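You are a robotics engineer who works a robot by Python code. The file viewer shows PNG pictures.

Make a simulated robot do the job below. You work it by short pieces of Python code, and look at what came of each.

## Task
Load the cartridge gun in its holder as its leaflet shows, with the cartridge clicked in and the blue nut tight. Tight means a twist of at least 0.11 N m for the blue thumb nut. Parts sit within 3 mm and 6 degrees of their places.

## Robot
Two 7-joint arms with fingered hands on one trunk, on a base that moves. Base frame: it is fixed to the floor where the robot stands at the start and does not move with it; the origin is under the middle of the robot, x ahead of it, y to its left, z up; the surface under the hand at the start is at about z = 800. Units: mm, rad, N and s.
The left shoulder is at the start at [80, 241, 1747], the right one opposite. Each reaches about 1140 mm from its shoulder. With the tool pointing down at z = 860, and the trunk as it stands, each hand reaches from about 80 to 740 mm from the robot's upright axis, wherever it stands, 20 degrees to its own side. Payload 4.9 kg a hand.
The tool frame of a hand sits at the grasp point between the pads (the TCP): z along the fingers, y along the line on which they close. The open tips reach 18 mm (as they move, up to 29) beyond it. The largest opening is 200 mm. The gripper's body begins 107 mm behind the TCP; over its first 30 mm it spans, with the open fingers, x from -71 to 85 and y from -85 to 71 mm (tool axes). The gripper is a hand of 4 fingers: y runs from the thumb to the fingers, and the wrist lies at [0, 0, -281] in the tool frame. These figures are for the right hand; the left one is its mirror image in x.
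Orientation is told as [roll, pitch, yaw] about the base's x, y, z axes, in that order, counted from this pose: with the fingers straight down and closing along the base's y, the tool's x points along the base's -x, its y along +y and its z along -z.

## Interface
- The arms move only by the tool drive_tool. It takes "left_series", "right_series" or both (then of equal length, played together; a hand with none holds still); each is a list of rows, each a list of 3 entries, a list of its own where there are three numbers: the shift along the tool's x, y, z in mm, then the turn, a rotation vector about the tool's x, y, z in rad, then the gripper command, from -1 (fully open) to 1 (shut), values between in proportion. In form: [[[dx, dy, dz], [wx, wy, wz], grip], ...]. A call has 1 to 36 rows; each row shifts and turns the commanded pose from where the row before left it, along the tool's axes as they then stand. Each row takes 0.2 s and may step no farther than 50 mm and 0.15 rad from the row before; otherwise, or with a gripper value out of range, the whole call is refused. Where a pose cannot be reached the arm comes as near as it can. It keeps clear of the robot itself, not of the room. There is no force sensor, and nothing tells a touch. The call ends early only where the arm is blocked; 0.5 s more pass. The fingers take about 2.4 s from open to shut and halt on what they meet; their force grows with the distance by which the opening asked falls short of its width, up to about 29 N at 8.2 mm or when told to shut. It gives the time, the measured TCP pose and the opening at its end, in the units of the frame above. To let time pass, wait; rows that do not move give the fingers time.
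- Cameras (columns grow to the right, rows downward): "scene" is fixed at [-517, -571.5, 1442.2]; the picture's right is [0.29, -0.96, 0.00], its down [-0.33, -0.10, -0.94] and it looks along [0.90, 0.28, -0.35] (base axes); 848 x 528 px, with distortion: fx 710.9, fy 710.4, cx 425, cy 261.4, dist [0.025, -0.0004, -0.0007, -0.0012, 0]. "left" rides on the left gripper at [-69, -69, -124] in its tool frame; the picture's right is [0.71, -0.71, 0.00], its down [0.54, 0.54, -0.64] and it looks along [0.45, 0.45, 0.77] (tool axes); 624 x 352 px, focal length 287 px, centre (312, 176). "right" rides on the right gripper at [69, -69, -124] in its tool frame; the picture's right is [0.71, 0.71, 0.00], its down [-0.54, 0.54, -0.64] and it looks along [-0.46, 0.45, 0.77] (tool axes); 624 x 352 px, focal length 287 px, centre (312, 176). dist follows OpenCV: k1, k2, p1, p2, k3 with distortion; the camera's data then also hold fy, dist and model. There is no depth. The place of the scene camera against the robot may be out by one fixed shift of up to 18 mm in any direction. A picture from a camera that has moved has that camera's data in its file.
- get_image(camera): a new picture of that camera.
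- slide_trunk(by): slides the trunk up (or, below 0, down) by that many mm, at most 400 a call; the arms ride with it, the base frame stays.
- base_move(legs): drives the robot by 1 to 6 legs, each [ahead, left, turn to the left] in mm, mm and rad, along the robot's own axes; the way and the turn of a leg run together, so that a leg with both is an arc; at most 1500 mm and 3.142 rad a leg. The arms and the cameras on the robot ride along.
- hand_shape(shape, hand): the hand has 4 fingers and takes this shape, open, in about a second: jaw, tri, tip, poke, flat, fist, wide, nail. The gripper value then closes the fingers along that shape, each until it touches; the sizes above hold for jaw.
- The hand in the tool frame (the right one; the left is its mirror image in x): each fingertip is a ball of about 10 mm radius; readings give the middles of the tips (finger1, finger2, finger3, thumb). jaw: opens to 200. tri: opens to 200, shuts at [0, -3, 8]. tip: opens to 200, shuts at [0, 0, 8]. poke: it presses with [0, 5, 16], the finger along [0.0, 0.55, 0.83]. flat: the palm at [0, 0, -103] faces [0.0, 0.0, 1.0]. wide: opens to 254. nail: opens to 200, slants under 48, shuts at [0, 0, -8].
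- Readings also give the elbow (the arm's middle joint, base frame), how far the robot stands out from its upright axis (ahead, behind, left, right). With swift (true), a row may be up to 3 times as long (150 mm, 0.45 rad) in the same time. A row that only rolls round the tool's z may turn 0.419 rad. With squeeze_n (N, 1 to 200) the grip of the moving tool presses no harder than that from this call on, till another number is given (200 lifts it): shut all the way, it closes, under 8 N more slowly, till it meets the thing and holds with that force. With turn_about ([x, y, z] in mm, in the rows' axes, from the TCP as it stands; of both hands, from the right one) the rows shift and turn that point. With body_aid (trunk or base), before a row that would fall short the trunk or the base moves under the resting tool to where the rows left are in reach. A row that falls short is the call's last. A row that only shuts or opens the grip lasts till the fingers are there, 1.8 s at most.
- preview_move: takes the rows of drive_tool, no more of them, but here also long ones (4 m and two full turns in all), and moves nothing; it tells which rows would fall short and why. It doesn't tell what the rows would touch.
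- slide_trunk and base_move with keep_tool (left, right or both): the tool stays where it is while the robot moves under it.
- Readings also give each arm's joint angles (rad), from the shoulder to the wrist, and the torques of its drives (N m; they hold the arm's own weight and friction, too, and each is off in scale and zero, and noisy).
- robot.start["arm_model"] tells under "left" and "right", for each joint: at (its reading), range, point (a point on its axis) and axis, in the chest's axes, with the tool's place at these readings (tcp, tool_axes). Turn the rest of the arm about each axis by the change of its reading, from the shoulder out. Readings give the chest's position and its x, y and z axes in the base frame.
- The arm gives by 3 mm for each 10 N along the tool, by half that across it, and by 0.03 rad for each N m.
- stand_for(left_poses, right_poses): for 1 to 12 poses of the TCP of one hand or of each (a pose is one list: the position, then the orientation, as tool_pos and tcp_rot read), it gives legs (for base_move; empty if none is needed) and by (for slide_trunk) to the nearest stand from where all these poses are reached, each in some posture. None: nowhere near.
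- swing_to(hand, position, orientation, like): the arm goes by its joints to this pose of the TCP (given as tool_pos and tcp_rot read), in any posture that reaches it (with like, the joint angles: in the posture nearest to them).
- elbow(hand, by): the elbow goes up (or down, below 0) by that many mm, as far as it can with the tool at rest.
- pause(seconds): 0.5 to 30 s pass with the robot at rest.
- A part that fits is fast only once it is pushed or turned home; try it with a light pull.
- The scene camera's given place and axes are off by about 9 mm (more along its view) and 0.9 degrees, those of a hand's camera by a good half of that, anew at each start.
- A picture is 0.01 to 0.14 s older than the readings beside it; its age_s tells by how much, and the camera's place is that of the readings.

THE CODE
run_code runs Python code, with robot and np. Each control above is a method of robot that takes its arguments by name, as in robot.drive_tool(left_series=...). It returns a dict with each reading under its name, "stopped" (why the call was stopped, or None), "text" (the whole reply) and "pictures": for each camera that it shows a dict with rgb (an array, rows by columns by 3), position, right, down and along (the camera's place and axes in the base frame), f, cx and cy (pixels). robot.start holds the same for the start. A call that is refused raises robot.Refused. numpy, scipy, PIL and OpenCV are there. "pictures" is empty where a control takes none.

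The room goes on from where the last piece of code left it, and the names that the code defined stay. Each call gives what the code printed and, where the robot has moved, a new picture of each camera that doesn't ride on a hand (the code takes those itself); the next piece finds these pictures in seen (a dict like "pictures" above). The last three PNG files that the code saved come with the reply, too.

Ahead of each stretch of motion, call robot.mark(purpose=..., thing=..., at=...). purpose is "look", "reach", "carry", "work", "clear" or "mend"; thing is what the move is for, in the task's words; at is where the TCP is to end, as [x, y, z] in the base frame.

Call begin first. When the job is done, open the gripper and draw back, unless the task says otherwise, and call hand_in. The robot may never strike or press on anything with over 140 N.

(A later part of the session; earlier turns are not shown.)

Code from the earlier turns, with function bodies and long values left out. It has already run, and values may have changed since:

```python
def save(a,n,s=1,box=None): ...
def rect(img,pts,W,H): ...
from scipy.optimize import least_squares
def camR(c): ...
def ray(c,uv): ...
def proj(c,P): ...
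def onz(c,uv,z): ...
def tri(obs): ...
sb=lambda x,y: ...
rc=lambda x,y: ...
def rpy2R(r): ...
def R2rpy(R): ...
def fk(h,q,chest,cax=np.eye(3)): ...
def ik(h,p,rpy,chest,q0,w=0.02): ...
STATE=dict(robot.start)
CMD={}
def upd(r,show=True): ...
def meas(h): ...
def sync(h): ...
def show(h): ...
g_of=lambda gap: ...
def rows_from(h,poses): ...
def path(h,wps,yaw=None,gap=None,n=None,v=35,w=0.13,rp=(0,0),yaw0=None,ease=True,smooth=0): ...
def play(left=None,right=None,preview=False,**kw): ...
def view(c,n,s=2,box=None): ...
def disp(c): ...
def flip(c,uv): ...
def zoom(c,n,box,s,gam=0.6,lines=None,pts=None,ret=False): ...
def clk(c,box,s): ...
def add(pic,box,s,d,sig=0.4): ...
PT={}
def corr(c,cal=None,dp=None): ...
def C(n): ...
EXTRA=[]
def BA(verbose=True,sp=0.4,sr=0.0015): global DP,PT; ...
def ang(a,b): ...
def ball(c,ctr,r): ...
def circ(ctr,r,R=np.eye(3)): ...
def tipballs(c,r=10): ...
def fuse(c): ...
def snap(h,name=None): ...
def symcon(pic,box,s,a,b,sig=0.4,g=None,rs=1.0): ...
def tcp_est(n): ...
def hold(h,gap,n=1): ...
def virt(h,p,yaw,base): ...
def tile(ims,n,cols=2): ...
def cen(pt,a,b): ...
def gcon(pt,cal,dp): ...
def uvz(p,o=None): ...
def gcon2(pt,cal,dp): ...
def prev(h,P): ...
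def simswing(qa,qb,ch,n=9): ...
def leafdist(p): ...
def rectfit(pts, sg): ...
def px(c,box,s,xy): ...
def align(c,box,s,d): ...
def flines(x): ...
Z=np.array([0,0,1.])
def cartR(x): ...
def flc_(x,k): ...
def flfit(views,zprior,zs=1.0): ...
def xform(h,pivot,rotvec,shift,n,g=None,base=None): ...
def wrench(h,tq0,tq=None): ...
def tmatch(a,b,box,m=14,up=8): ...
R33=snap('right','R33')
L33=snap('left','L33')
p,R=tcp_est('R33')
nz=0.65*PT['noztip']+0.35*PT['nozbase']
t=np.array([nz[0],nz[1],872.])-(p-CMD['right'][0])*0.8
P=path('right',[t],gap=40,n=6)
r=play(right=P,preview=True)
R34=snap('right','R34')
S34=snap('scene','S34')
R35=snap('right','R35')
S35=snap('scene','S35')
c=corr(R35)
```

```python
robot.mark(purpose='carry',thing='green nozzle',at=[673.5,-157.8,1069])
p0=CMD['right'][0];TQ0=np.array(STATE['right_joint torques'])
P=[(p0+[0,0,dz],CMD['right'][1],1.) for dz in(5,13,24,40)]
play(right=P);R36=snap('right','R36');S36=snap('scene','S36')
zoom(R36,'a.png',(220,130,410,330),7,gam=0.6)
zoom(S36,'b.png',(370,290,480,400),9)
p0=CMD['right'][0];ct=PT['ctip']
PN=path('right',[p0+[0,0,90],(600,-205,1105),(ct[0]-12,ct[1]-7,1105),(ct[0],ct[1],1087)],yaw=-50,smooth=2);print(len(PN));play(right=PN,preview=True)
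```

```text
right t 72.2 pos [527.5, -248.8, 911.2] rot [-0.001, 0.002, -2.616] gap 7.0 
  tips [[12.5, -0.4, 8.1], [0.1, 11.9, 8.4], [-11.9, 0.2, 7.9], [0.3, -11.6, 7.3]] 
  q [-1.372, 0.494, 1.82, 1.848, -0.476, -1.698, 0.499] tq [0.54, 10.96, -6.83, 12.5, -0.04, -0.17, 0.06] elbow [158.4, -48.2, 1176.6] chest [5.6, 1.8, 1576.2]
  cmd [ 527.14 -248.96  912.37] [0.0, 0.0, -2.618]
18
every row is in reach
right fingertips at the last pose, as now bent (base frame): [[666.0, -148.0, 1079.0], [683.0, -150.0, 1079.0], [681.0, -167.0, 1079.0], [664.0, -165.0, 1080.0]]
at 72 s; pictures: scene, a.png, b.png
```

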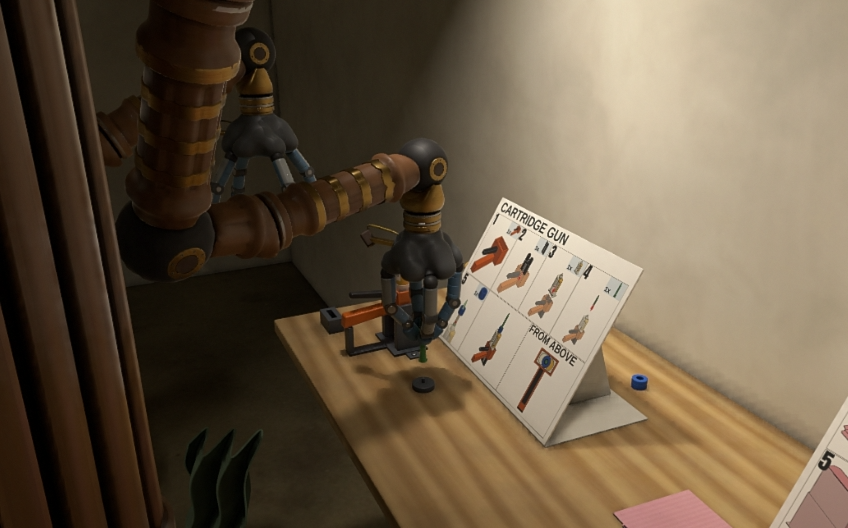

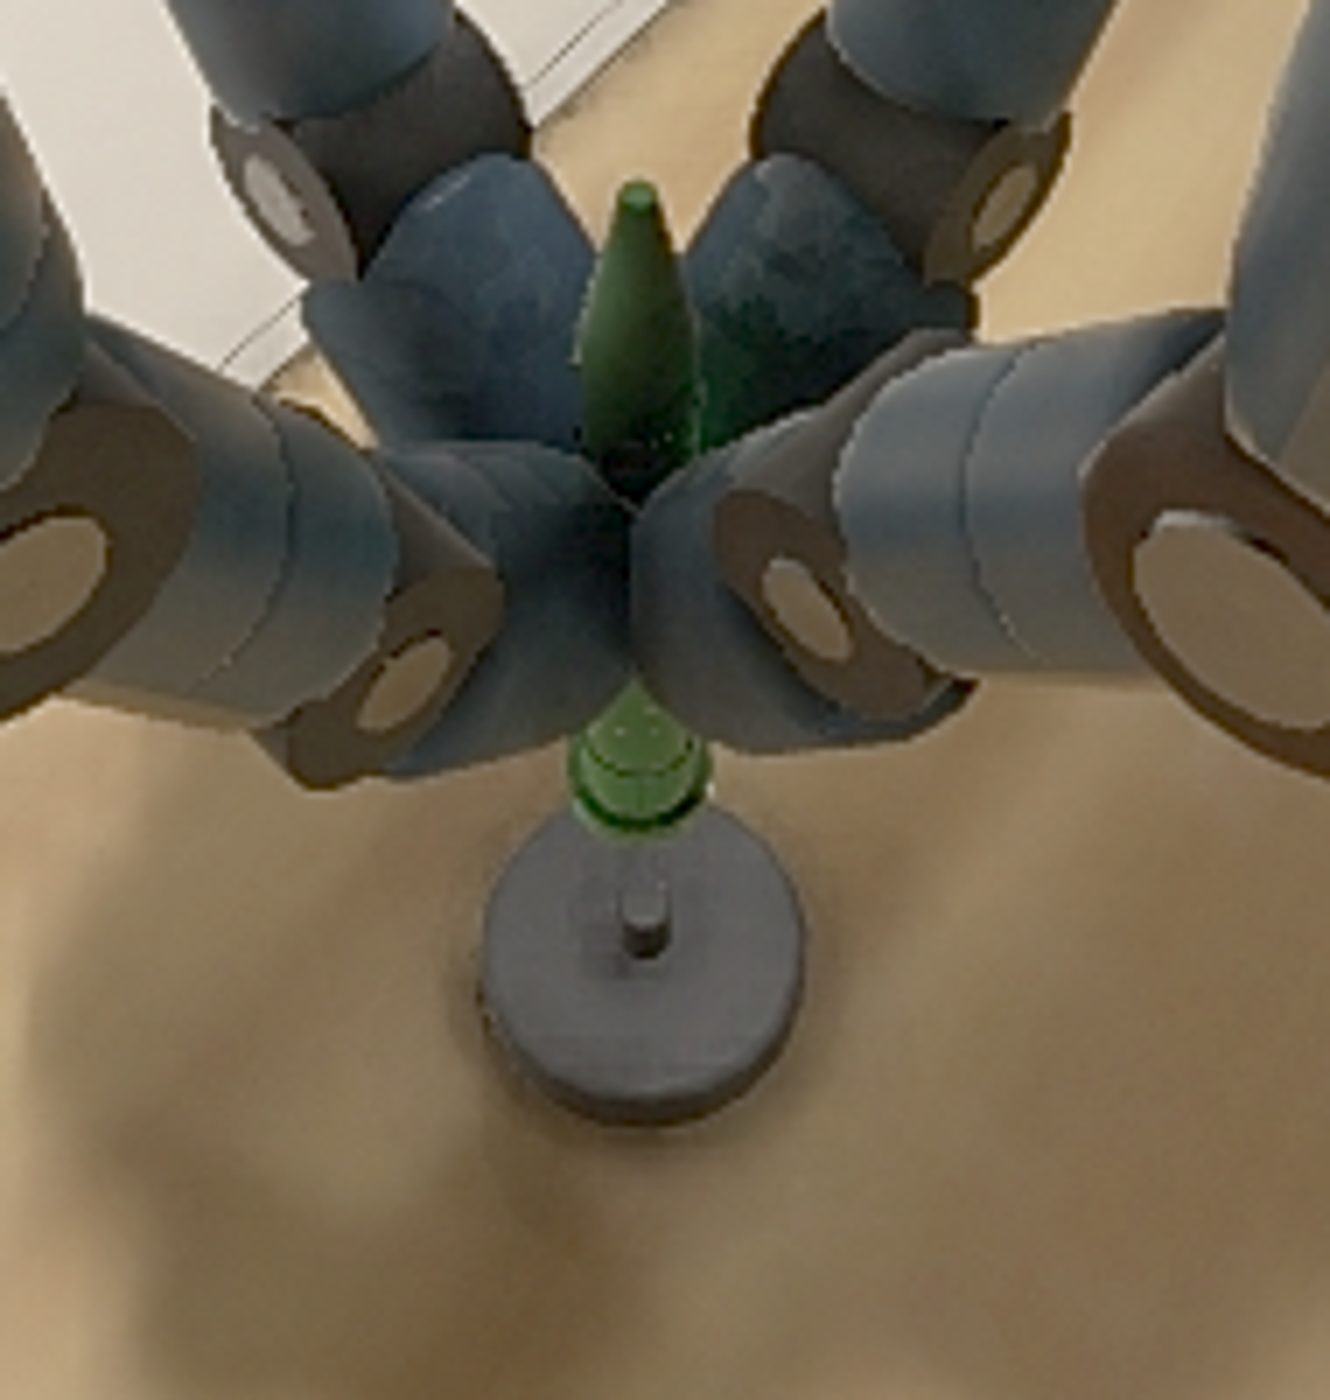

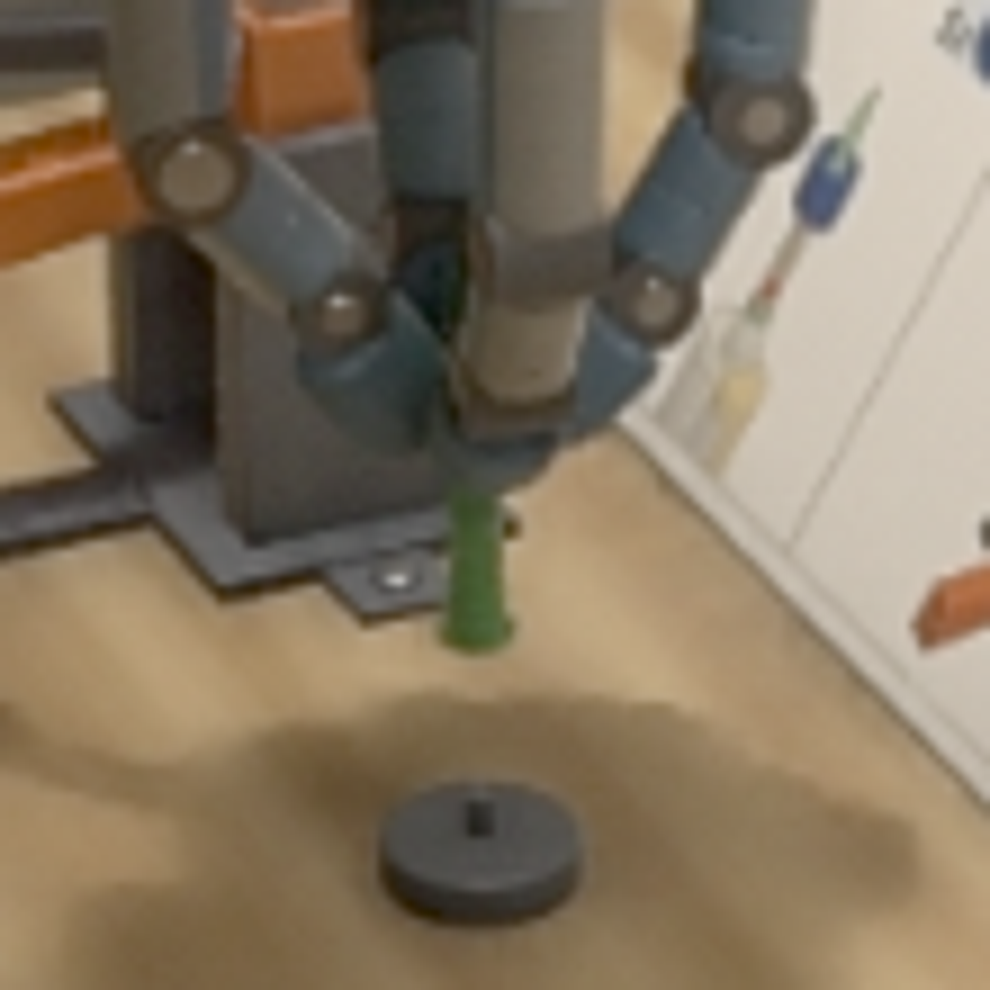

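```python
play(right=PN);R37=snap('right','R37');L37=snap('left','L37');S37=snap('scene','S37')
zoom(corr(R37),'a.png',(270,205,355,300),14,gam=0.6)
zoom(corr(L37),'b.png',(295,5,345,80),18,gam=0.8)
zoom(S37,'c.png',(380,200,420,260),22,gam=0.6)
```

```text
right t 76.3 pos [673.2, -155.5, 1087.9] rot [-0.003, 0.005, -0.873] gap 6.9 
  tips [[12.5, -0.4, 8.1], [0.0, 12.0, 6.5], [-11.9, 0.2, 7.9], [0.3, -11.6, 8.5]] 
  q [-0.993, 0.89, 1.381, 1.702, -0.899, -1.803, -1.257] tq [0.03, 26.7, -11.07, 9.49, -0.09, -0.1, 0.03] elbow [308.9, 33.9, 1301.0] chest [6.8, 0.3, 1577.2]
  cmd [ 673.54 -157.73 1087.  ] [0.0, 0.0, -0.8727]
at 76 s; pictures: scene, a.png, b.png, c.png
```

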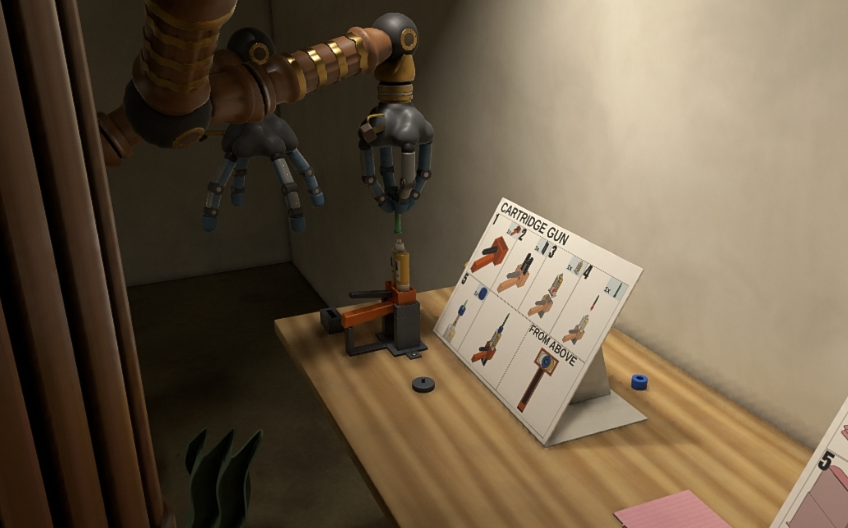

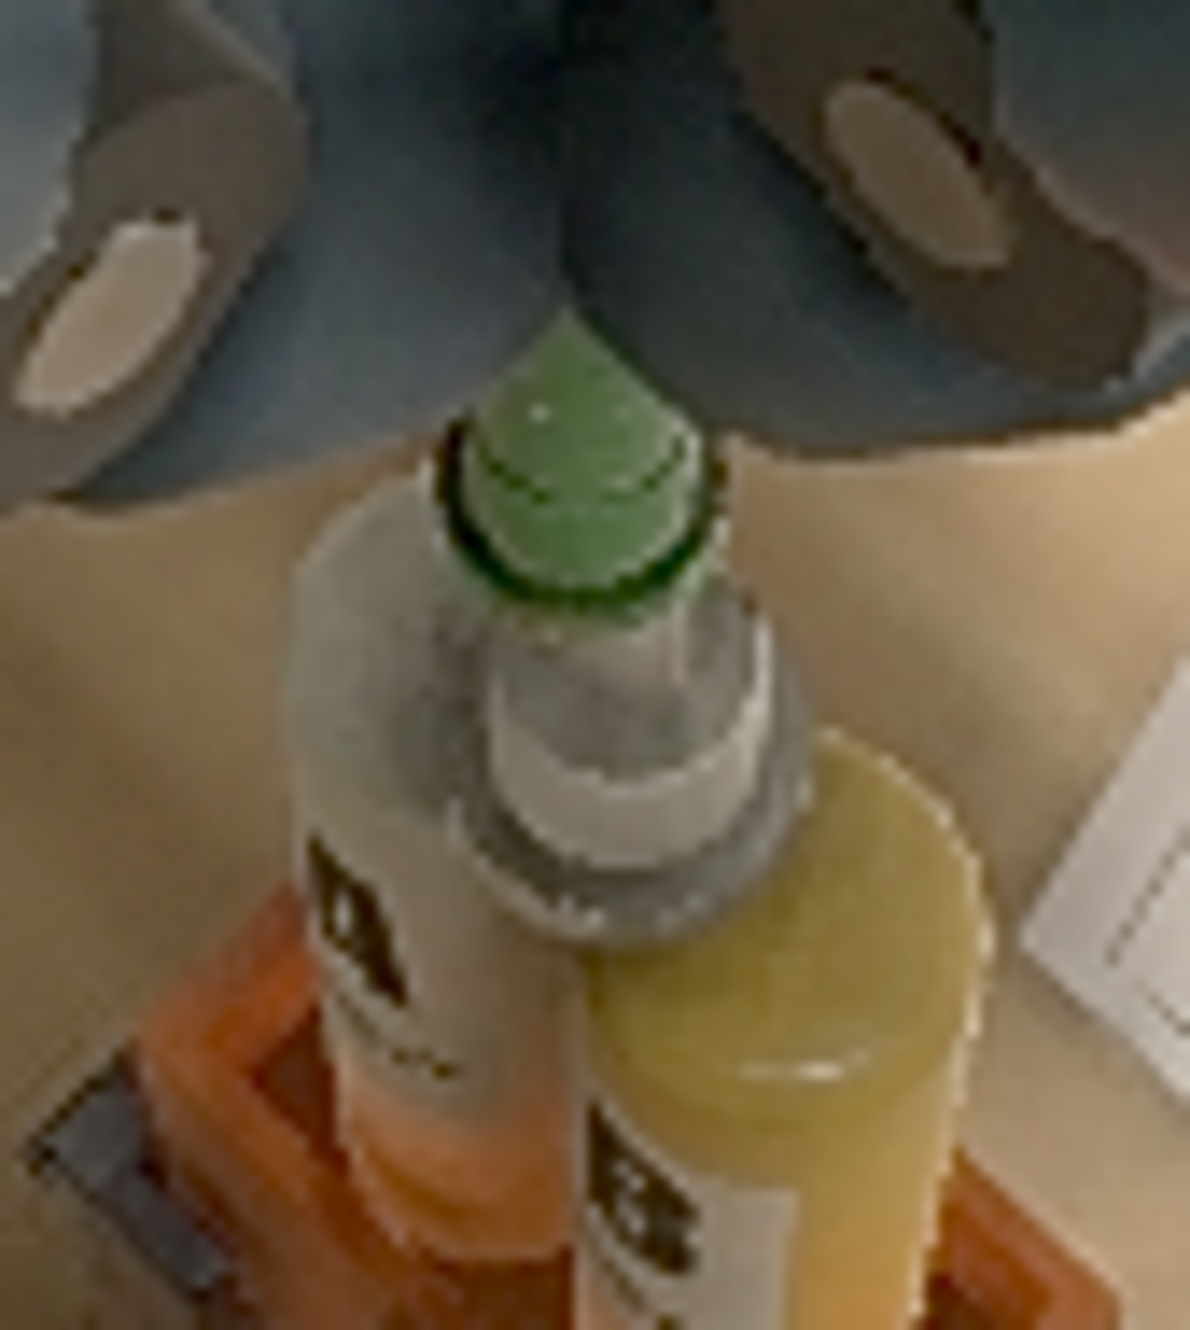

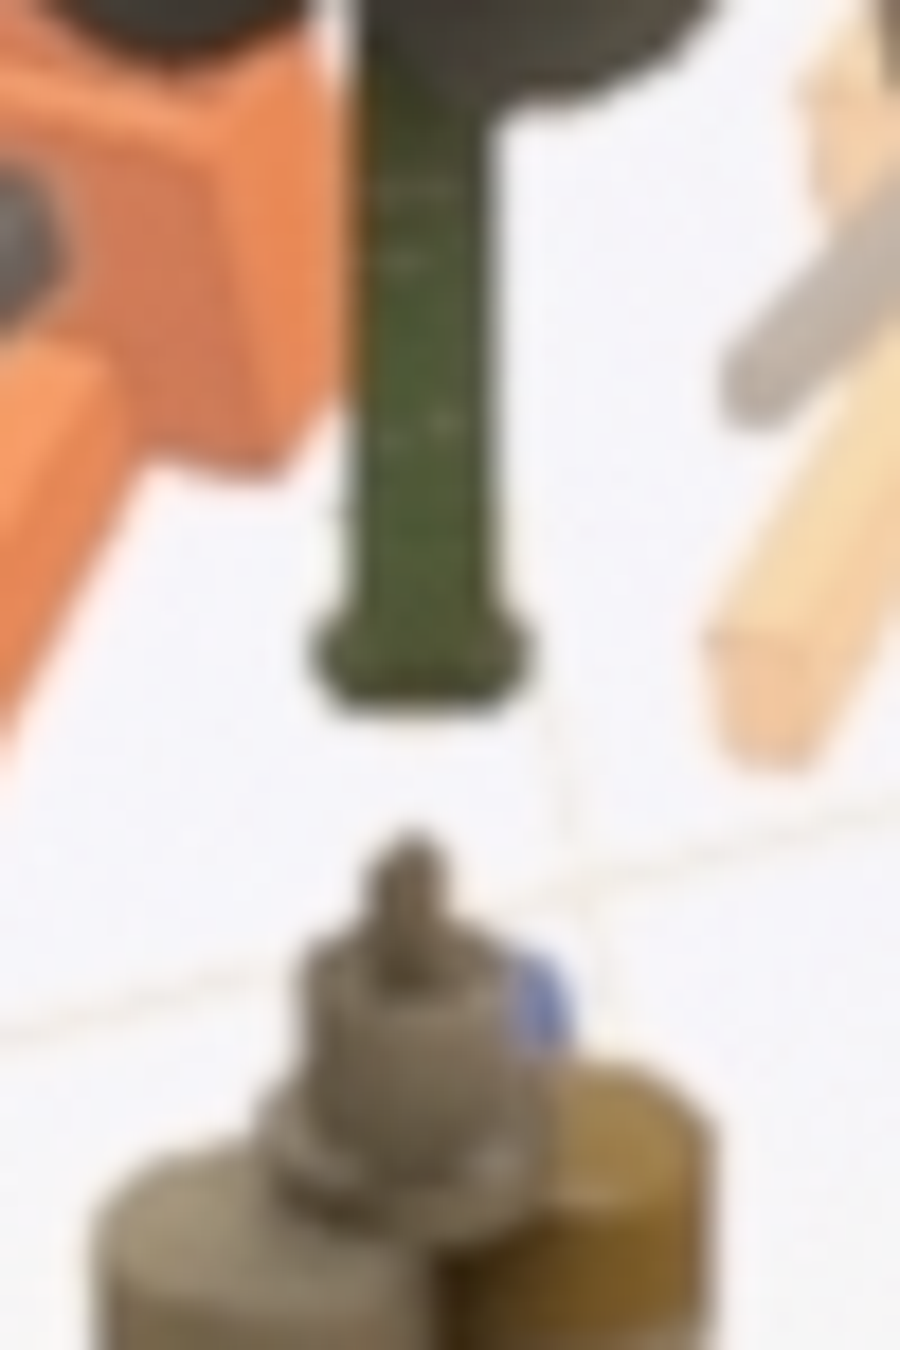

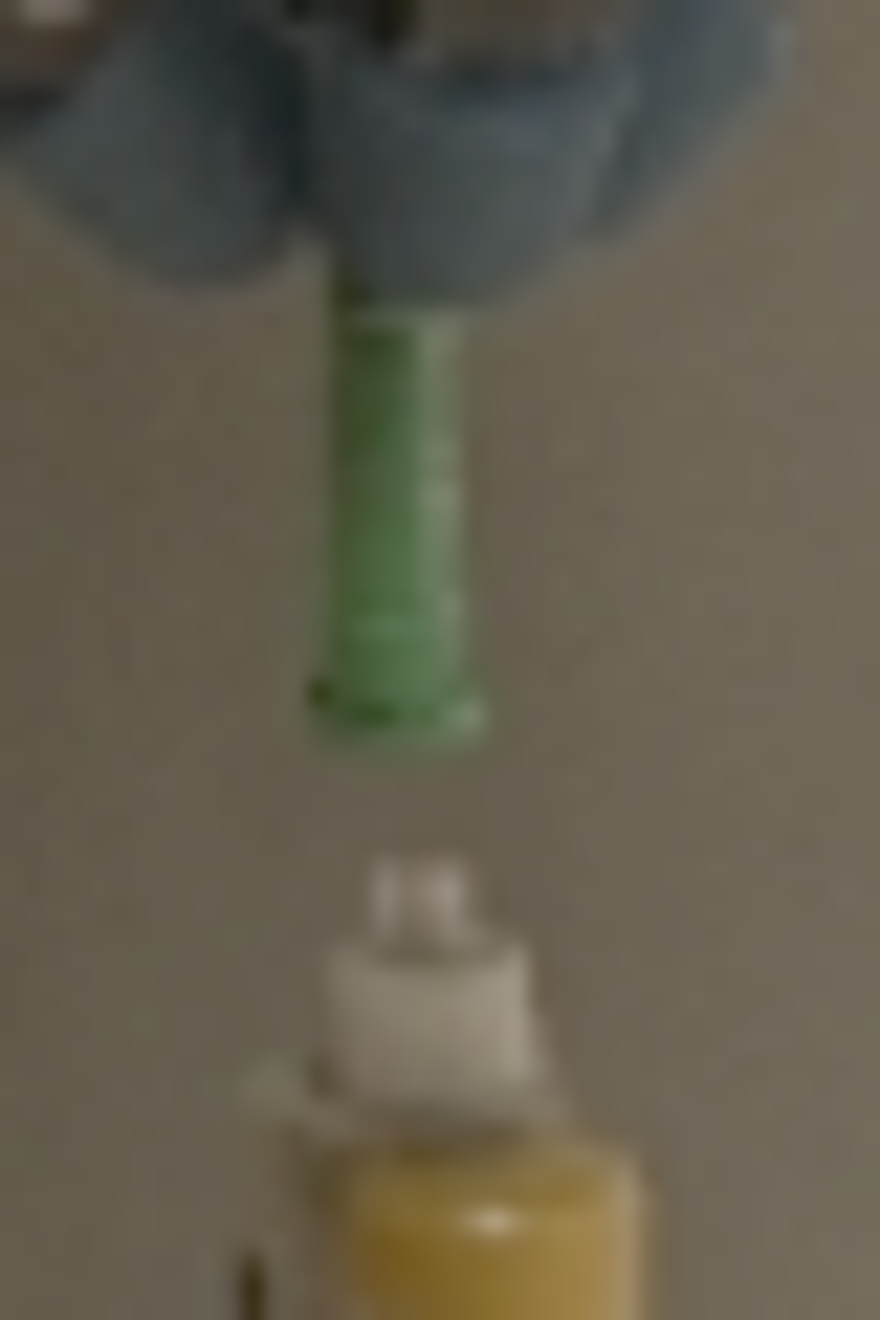

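```python
cR=align(corr(R37),(270,205),14,dict(cneck=(628,659)))
cL=align(corr(L37),(295,5),18,dict(cneck=(408,965),ctip=(410,848)))
cS=align(corr(S37),(380,200),22,dict(cneck=(427,950),ctip=(424,868)))
def triw(obs,x0):
    s=least_squares(lambda p:np.concatenate([(proj(c,p)[0]-px(c,b,s_,xy))/np.array(sg) for c,b,s_,xy,sg in obs]),x0);return s.x,s.fun.round(1),np.sqrt(np.diag(np.linalg.inv(s.jac.T@s.jac)))
nb,res,sd=triw([(cR,(270,205),14,(582,485),(.3,.6)),(cL,(295,5),18,(421,660),(.2,.5)),(cS,(380,200),22,(398,712),(.25,.5))],PT['ctip']+10*Z)
print(nb-PT['ctip'],res,sd)
p,R=R37['tcp'];print('tcp',p-PT['ctip'])
# lean of the shaft
nu,res,sd=triw([(cL,(295,5),18,(424,150),(.2,3)),(cS,(380,200),22,(399,320),(.25,3))],PT['ctip']+45*Z);print(nu-PT['ctip'],res)
```

```text
align [-0.46  0.87] [0. 0.]
align [0.61 0.63] [ 0.02 -0.1  -0.02  0.1 ]
align [ 0.58 -0.12] [ 0.01 -0.18 -0.01  0.18]
[-0.9   2.32 14.18] [-0.8 -1.1  0.8  0.3 -1.4 -0.6] [0.22 0.2  0.46]
tcp [-0.6   1.96 76.24]
[-0.57  0.87 45.22] [ 0.   0.3 -0.   0.5]
at 76 s; pictures: none, as the robot has not moved
```

```python
d=PT['ctip']-nb;p0=CMD['right'][0];R_=CMD['right'][1]
P=[(p0+[d[0],d[1],-4],R_,1.),(p0+[d[0],d[1],-10],R_,1.)]
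play(right=P);TQ0=np.array(STATE['right_joint torques']);R38=snap('right','R38');L38=snap('left','L38');S38=snap('scene','S38')
zoom(corr(R38),'a.png',(280,220,345,285),18,gam=0.6)
zoom(corr(L38),'b.png',(300,25,340,75),24,gam=0.8)
zoom(S38,'c.png',(384,215,416,255),28,gam=0.6)
```

```text
right t 77.2 pos [674.9, -159.3, 1076.9] rot [0.001, 0.001, -0.875] gap 7.0 
  tips [[12.5, -0.4, 8.1], [0.0, 12.0, 6.5], [-11.9, 0.2, 7.9], [0.3, -11.6, 8.5]] 
  q [-0.99, 0.876, 1.389, 1.691, -0.88, -1.785, -1.253] tq [-0.46, 26.52, -10.87, 9.59, 0.06, -0.21, -0.02] elbow [302.3, 27.2, 1296.9] chest [6.6, 0.2, 1577.2]
  cmd [ 674.44 -160.05 1077.  ] [0.0, 0.0, -0.8727]
at 77 s; pictures: scene, a.png, b.png, c.png
```

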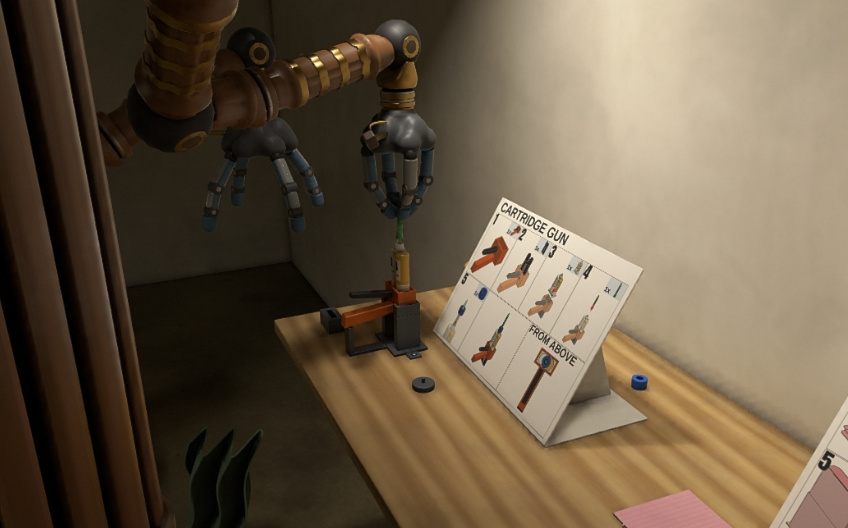

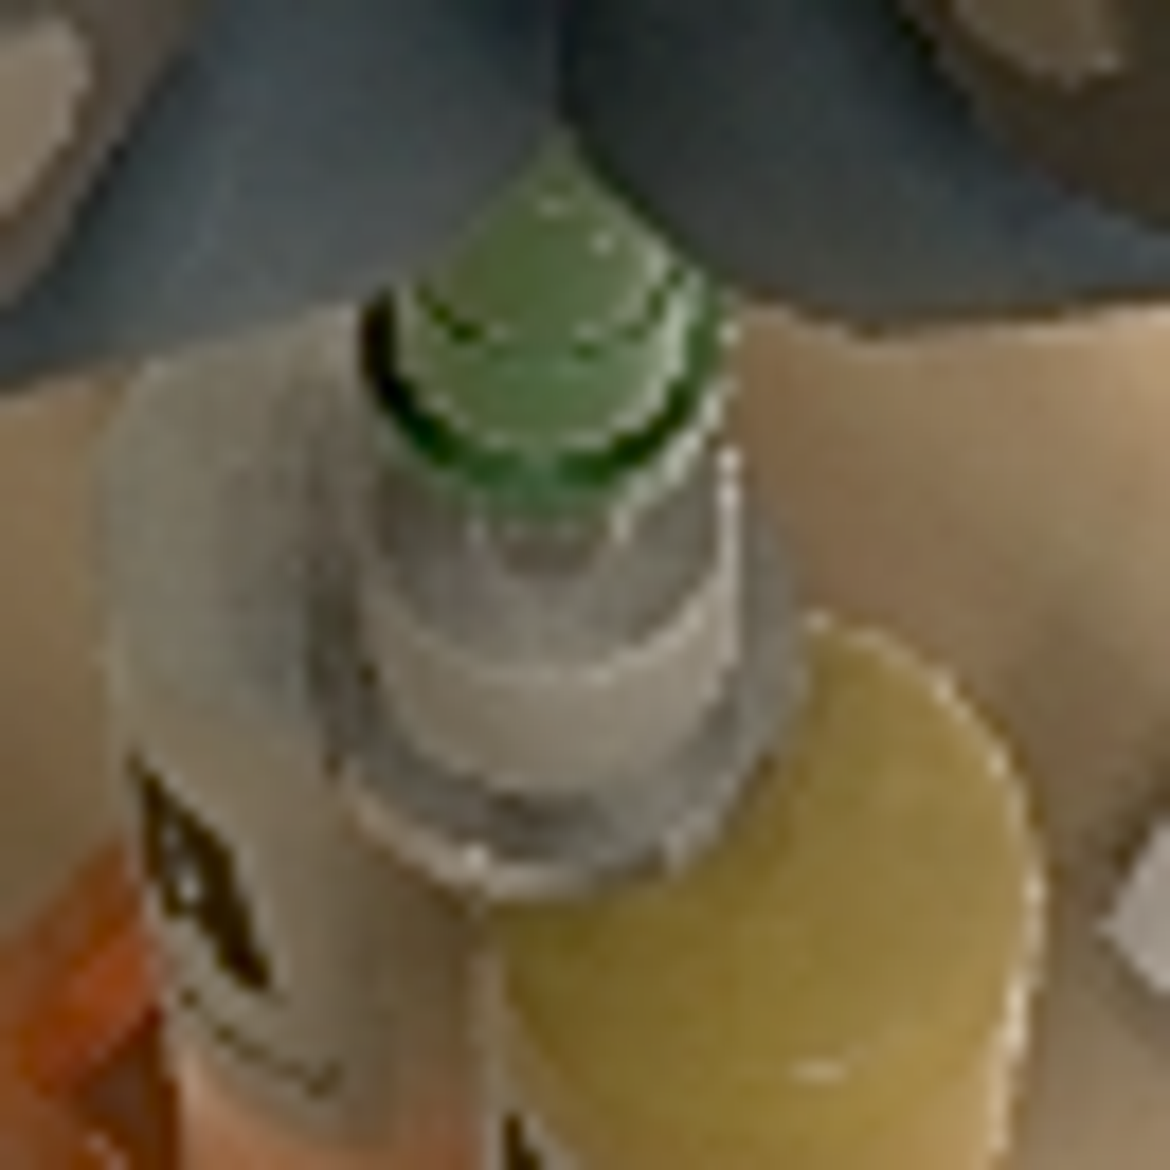

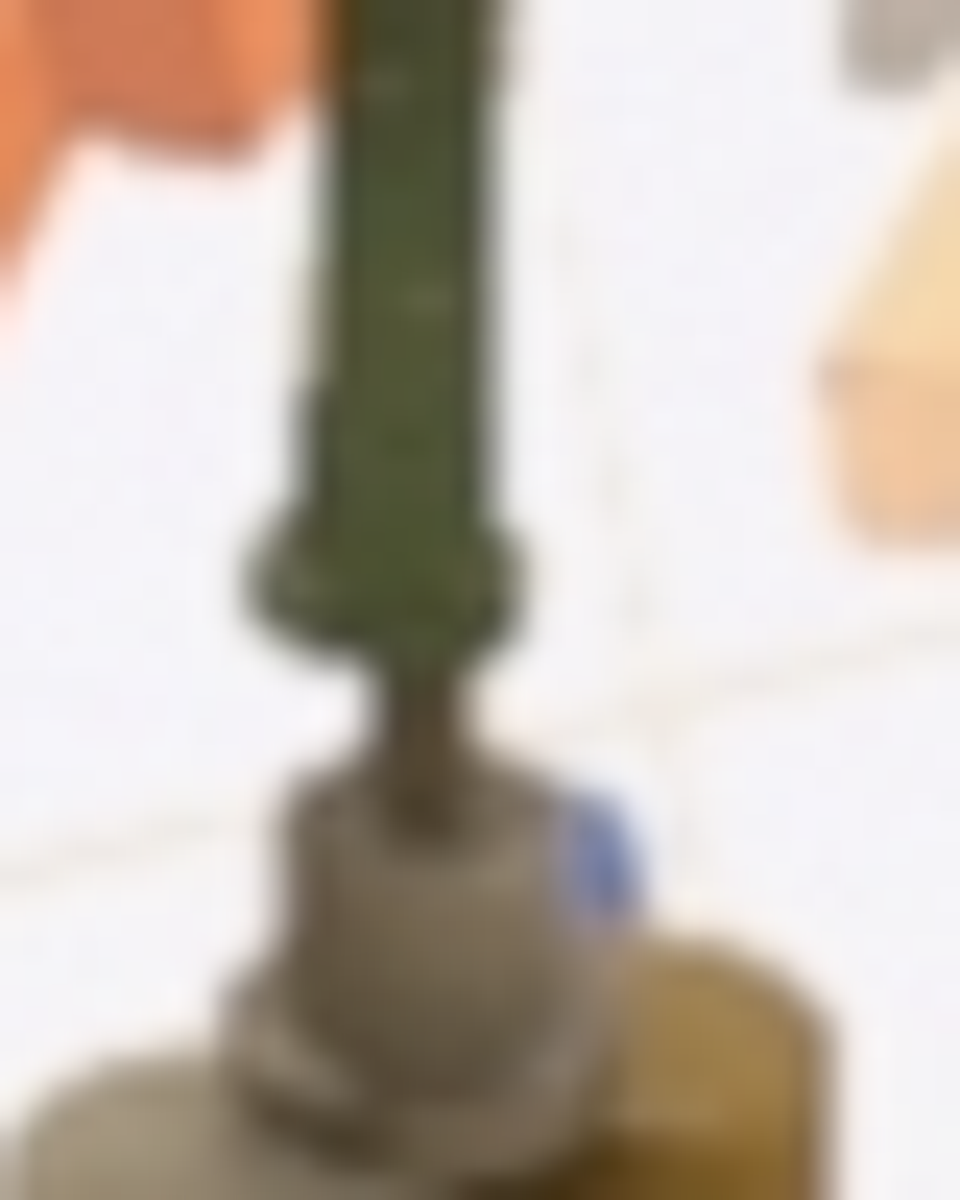

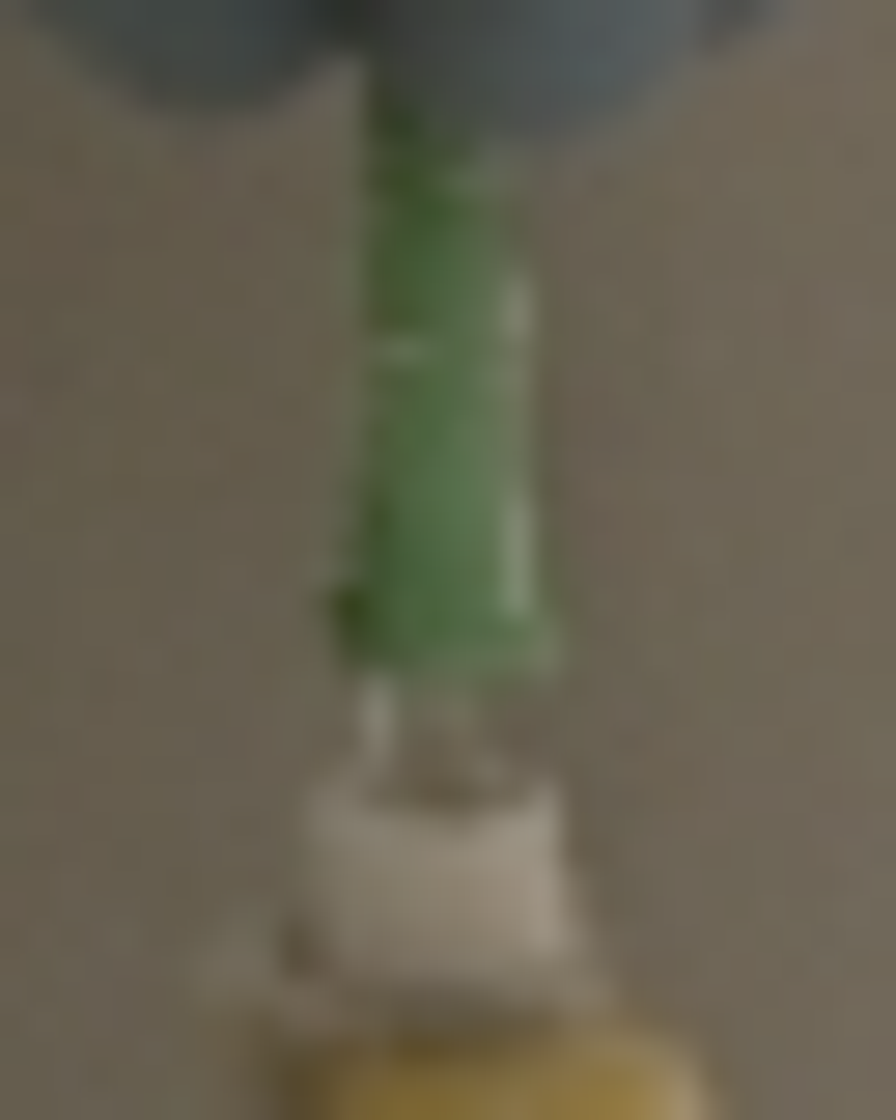

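```python
cR=align(corr(R38),(280,220),18,dict(cneck=(552,513)))
cL=align(corr(L38),(300,25),24,dict(cneck=(423,805)))
cS=align(corr(S38),(384,215),28,dict(cneck=(435,790)))
nb2,res,sd=triw([(cR,(280,220),18,(546,335),(.3,.6)),(cL,(300,25),24,(388,582),(.2,.5)),(cS,(384,215),28,(445,628),(.25,.5))],PT['ctip']+10*Z)
print(nb2-PT['ctip'],res,sd)
print('L nozzle',tmatch(L37,L38,(310,32,327,46),12),'L cart',tmatch(L37,L38,(300,60,340,90),3),'R cart',tmatch(R37,R38,(295,258,345,295),12))
```

```text
align [-0.72  1.05] [0. 0.]
align [0.69 0.71] [0. 0.]
align [ 0.71 -0.27] [0. 0.]
[ 2.04 -0.12  3.38] [-0.3 -0.5  0.3 -0.1 -0.4 -0.7] [0.23 0.2  0.48]
L nozzle (array([-2.12,  8.  ]), 0.95) L cart (array([0.  , 0.12]), 1.0) R cart (array([-3.5 , -1.62]), 0.82)
at 77 s; pictures: none, as the robot has not moved
```

```python
p0=CMD['right'][0]
play(right=[(p0+[-1.8,0.1,-0.8],R_,1.)]);R39=snap('right','R39');L39=snap('left','L39')
print('L nozzle',tmatch(L38,L39,(308,38,325,51),5),'L cart',tmatch(L38,L39,(300,60,340,90),3),'R cart',tmatch(R38,R39,(295,258,345,295),6))
print('px per mm x,y,z',[(flip(cL,proj(cL,nb2+e)[0])-flip(cL,proj(cL,nb2)[0])) for e in np.eye(3)],[(flip(cR,proj(cR,nb2-15*Z-e)[0])-flip(cR,proj(cR,nb2-15*Z)[0])) for e in np.eye(3)])
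zoom(corr(R39),'a.png',(280,220,345,285),18,gam=0.6)
zoom(corr(L39),'b.png',(300,25,340,75),24,gam=0.8)
```

```text
right t 77.5 pos [674.0, -158.9, 1075.9] rot [0.001, 0.001, -0.875] gap 7.0 
  tips [[12.5, -0.4, 8.1], [0.0, 12.0, 6.5], [-11.9, 0.2, 7.9], [0.3, -11.6, 8.5]] 
  q [-0.991, 0.874, 1.391, 1.693, -0.878, -1.785, -1.253] tq [-0.01, 26.74, -11.06, 9.71, 0.02, -0.03, 0.04] elbow [301.8, 26.5, 1294.0] chest [6.5, 0.3, 1577.2]
  cmd [ 672.64 -159.95 1076.2 ] [0.0, 0.0, -0.8727]
L nozzle (array([0.62, 0.25]), 0.99) L cart (array([0., 0.]), 1.0) R cart (array([ 0.12, -1.12]), 0.96)
px per mm x,y,z [array([-0.81, -0.08]), array([-0.18,  0.39]), array([ 0.01, -0.81])] [array([0.1 , 1.21]), array([ 1.29, -0.1 ]), array([0.01, 0.58])]
at 78 s; pictures: scene, a.png, b.png
```

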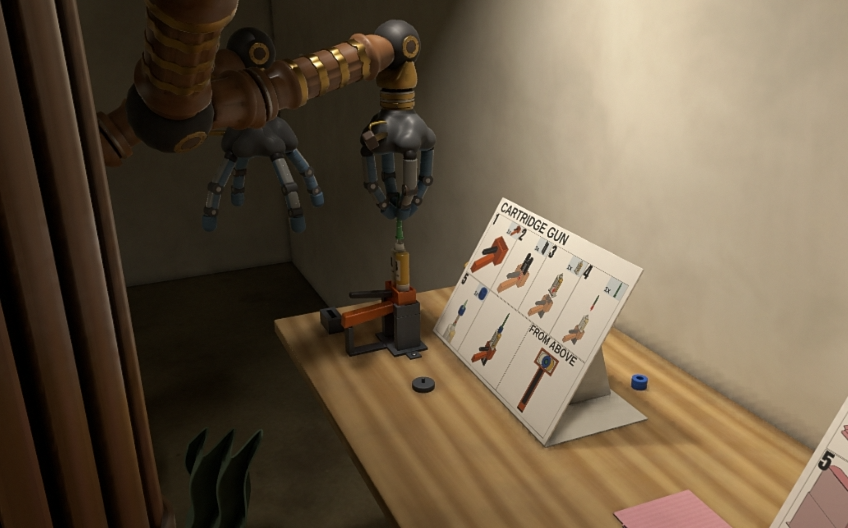

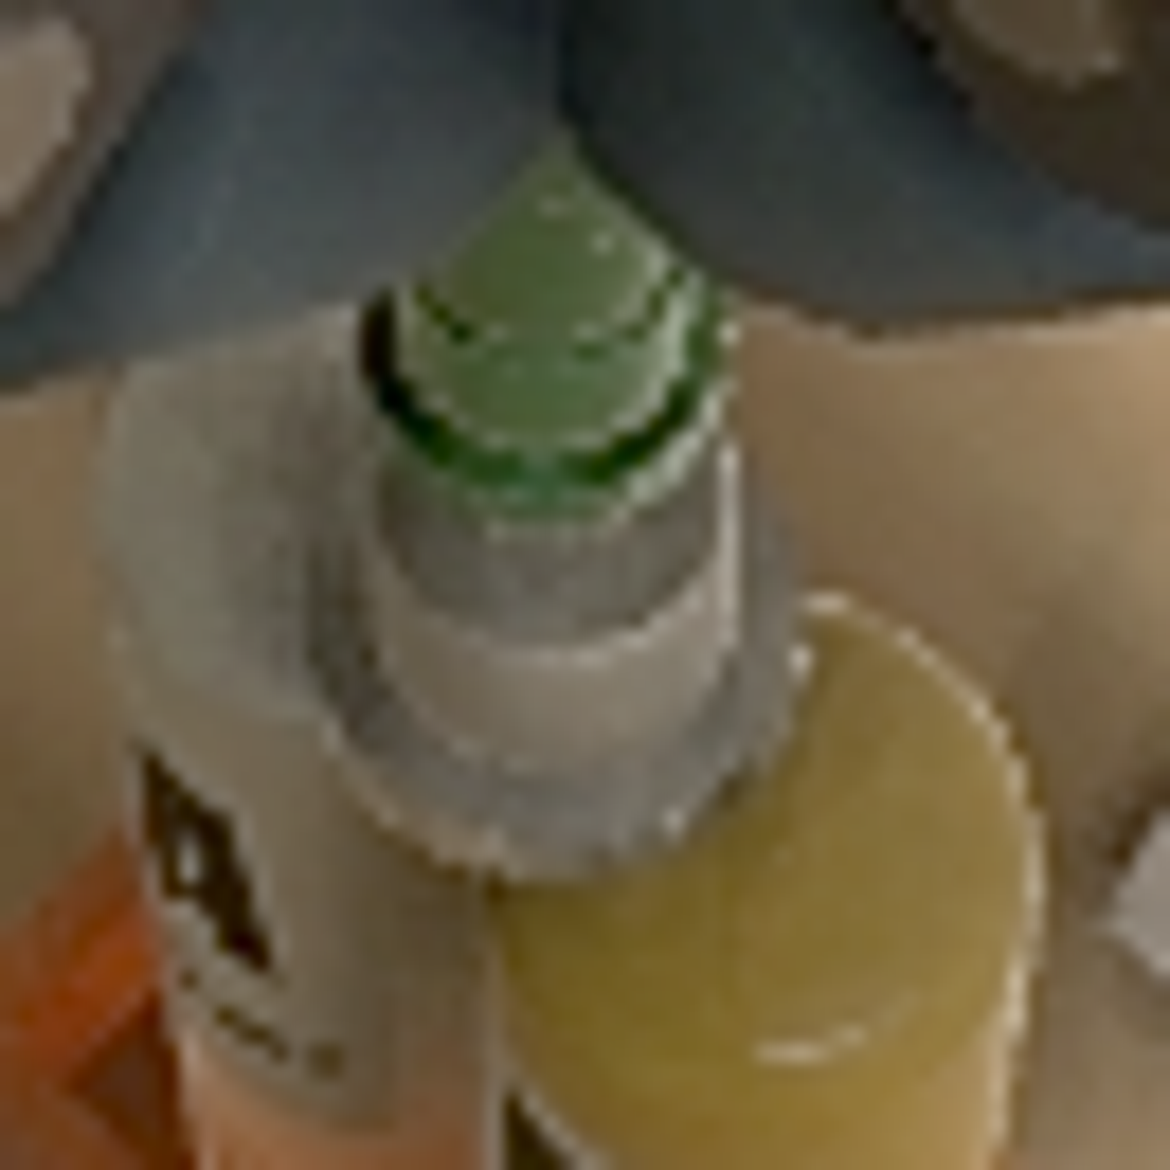

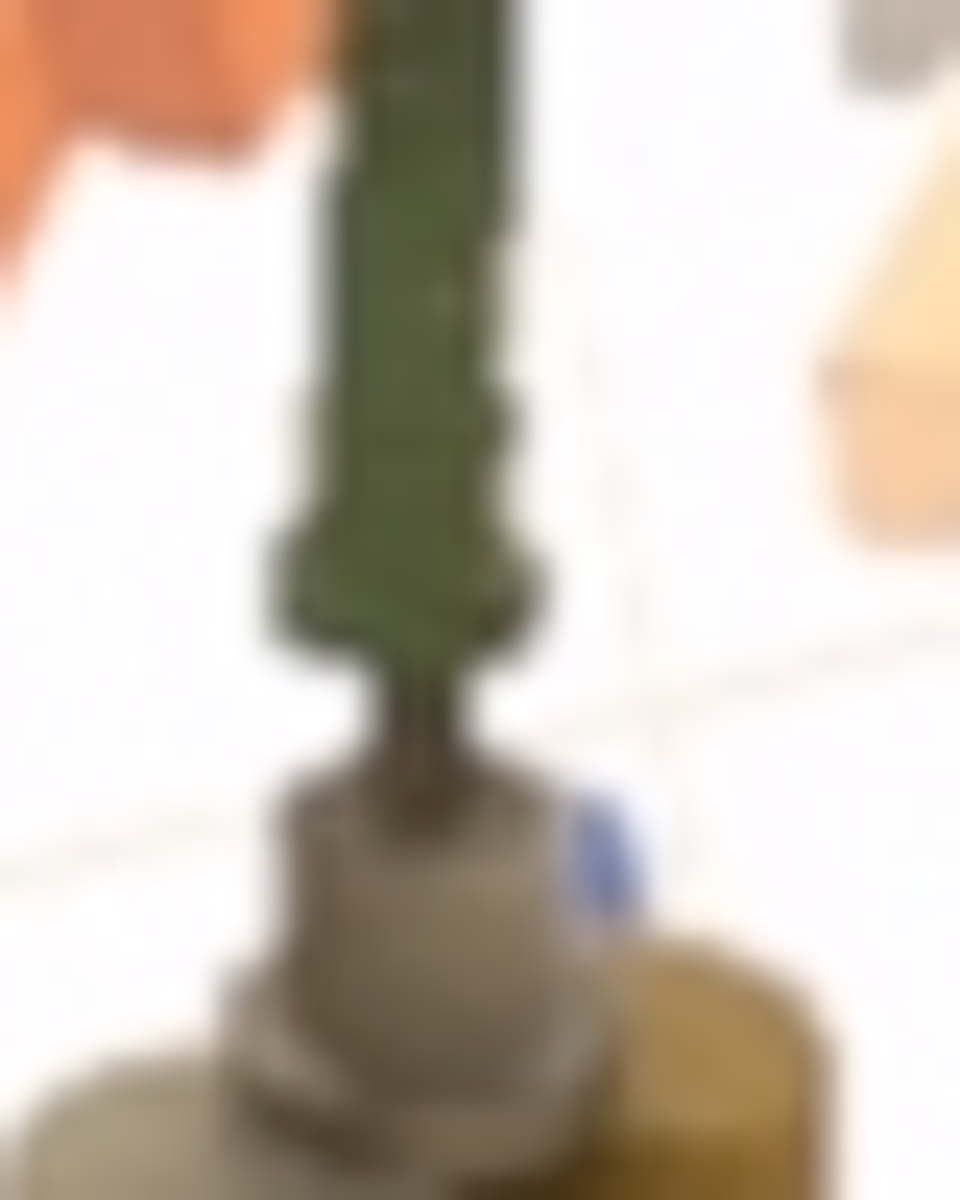

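```python
L39b=snap('left');m=tmatch(L38,L39b,(308,38,325,51),5);print(m)
rem=1.85-m[0][0]/0.81;print('remaining',rem)
p0=CMD['right'][0];t=p0+[-rem,0,0]
play(right=[(t+[0,0,-0.3],R_,1.),(t+[0,0,-2],R_,1.),(t+[0,0,-4],R_,1.),(t+[0,0,-6.5],R_,1.)]);print('wrench',wrench('right',TQ0))
R40=snap('right','R40');L40=snap('left','L40')
print('L nozzle',tmatch(L38,L40,(308,33,325,49),8),'R nozzle',tmatch(R38,R40,(302,160,320,185),6))
zoom(corr(R40),'a.png',(280,150,345,285),9,gam=0.6)
zoom(corr(L40),'b.png',(300,25,340,75),24,gam=0.8)
```

```text
(array([0.62, 0.38]), 0.99)
remaining 1.0783950617283953
right t 78.6 pos [671.9, -159.3, 1069.6] rot [0.002, 0.001, -0.875] gap 6.5 
  tips [[12.5, -0.4, 8.1], [-0.4, 12.2, 9.0], [-12.1, -0.1, 6.7], [0.3, -11.6, 8.5]] 
  q [-1.0, 0.864, 1.398, 1.693, -0.867, -1.778, -1.248] tq [-0.37, 26.26, -10.86, 9.94, -0.06, -0.27, -0.01] elbow [302.9, 27.9, 1293.8] chest [6.8, 0.2, 1577.2]
  cmd [ 671.56 -159.95 1069.7 ] [0.0, 0.0, -0.8727]
wrench [-1.24 -0.27  0.39 -0.   -0.23 -0.01]
L nozzle (array([2., 6.]), 1.0) R nozzle (array([-0.25,  0.12]), 0.95)
at 79 s; pictures: scene, a.png, b.png
```

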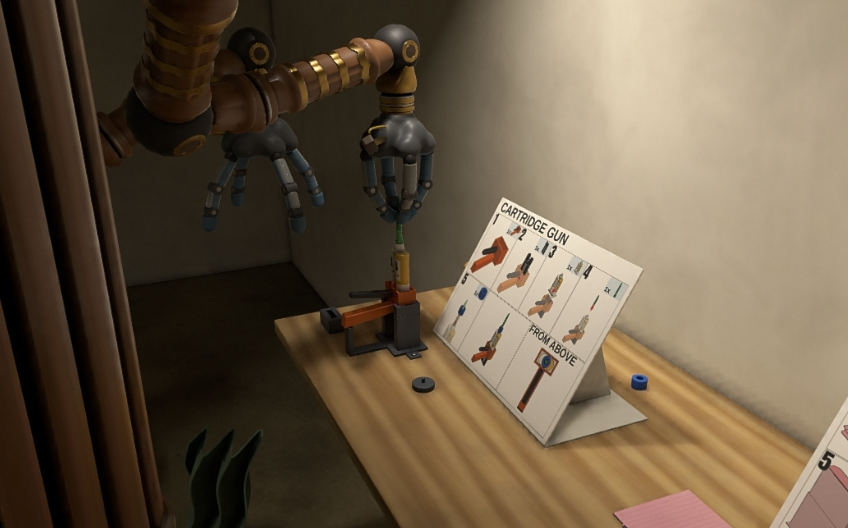

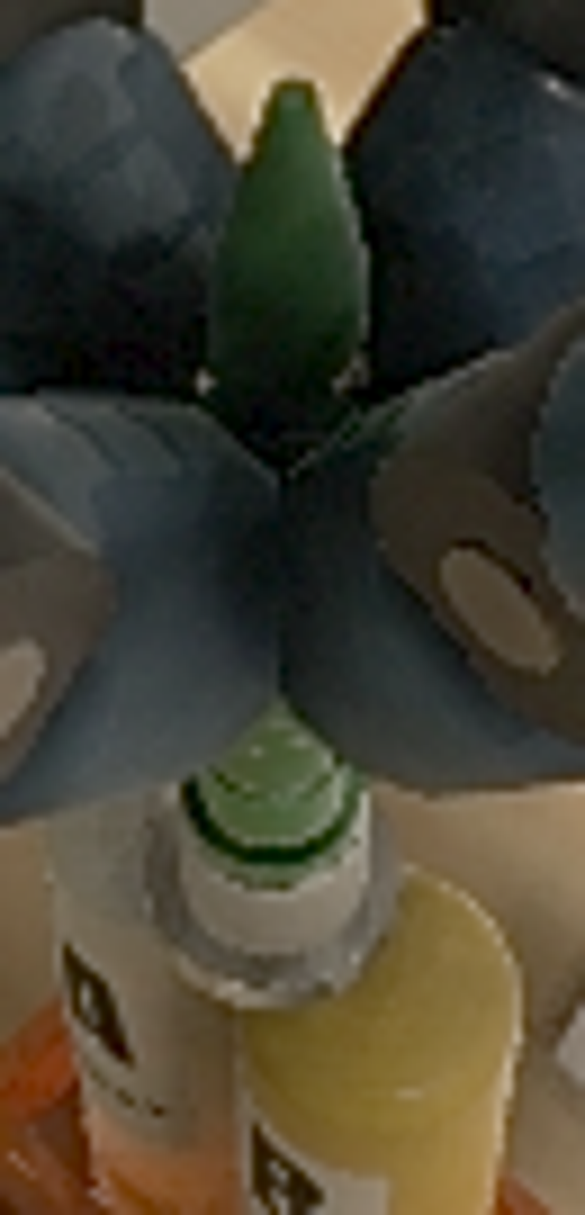

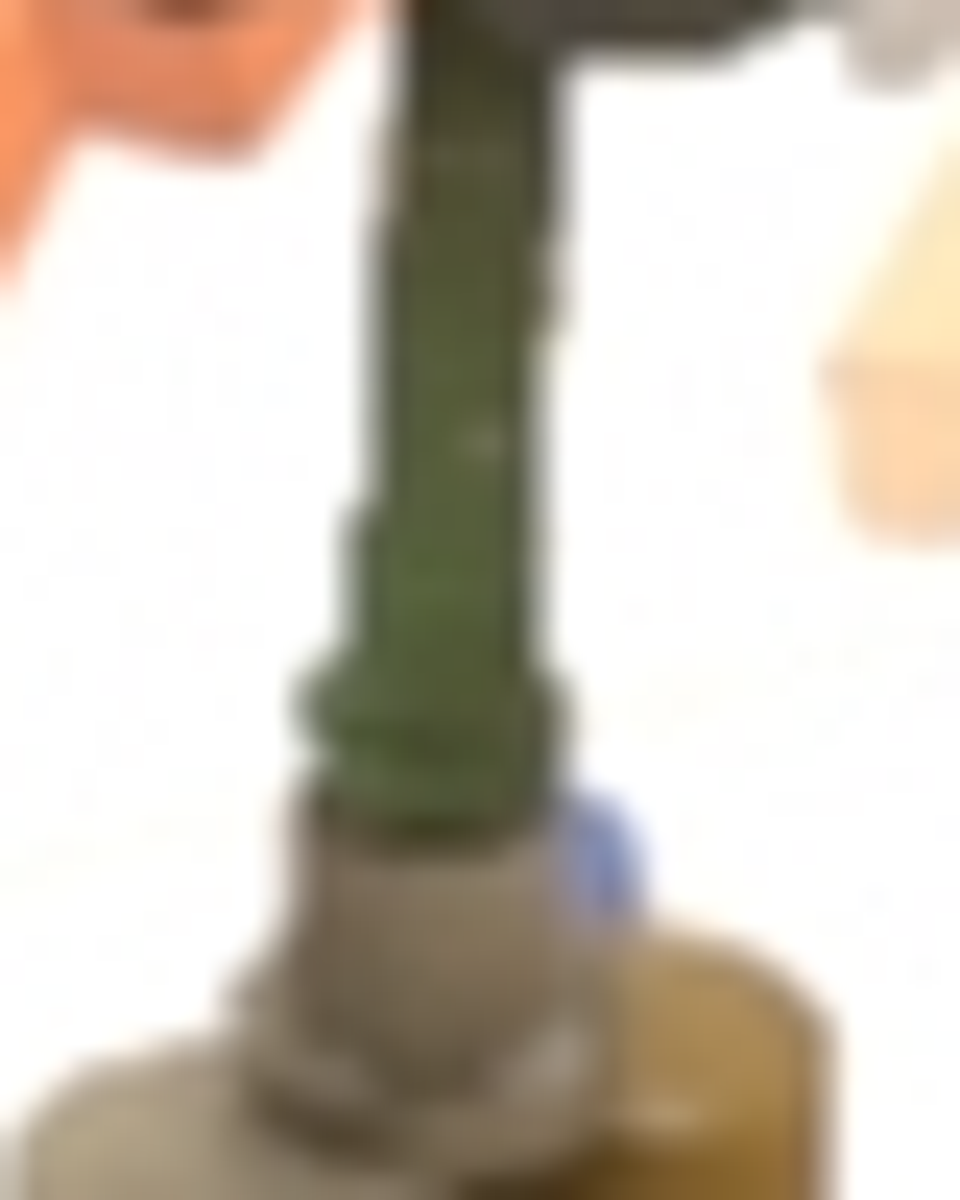

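```python
p0=CMD['right'][0]
play(right=[(p0+[1.2,0.3,-2],R_,1.),(p0+[2.0,0.5,-5.5],R_,1.)]);print('wrench',wrench('right',TQ0))
R41=snap('right','R41');L41=snap('left','L41');S41=snap('scene','S41')
print('L nozzle',tmatch(L40,L41,(310,36,327,55),8),'R nozzle',tmatch(R38,R41,(302,160,320,185),6))
zoom(corr(L41),'b.png',(300,25,340,75),24,gam=0.8);zoom(S41,'c.png',(384,215,416,255),28,gam=0.6)
```

```text
right t 79.3 pos [673.9, -158.0, 1066.2] rot [0.001, 0.003, -0.873] gap 6.5 
  tips [[12.5, -0.4, 8.1], [-0.4, 12.2, 9.0], [-12.1, -0.1, 6.7], [0.3, -11.6, 8.5]] 
  q [-0.995, 0.864, 1.396, 1.679, -0.866, -1.772, -1.243] tq [0.24, 25.11, -9.47, 7.85, -0.11, -0.32, 0.06] elbow [302.8, 27.0, 1295.1] chest [6.4, 1.5, 1578.2]
  cmd [ 673.56 -159.45 1064.2 ] [0.0, 0.0, -0.8727]
wrench [ 3.96 -0.52 -4.26  0.07  1.28 -0.08]
L nozzle (array([-0.62,  2.25]), 0.98) R nozzle (array([-1.62, -2.38]), 0.83)
at 79 s; pictures: scene, b.png, c.png
```

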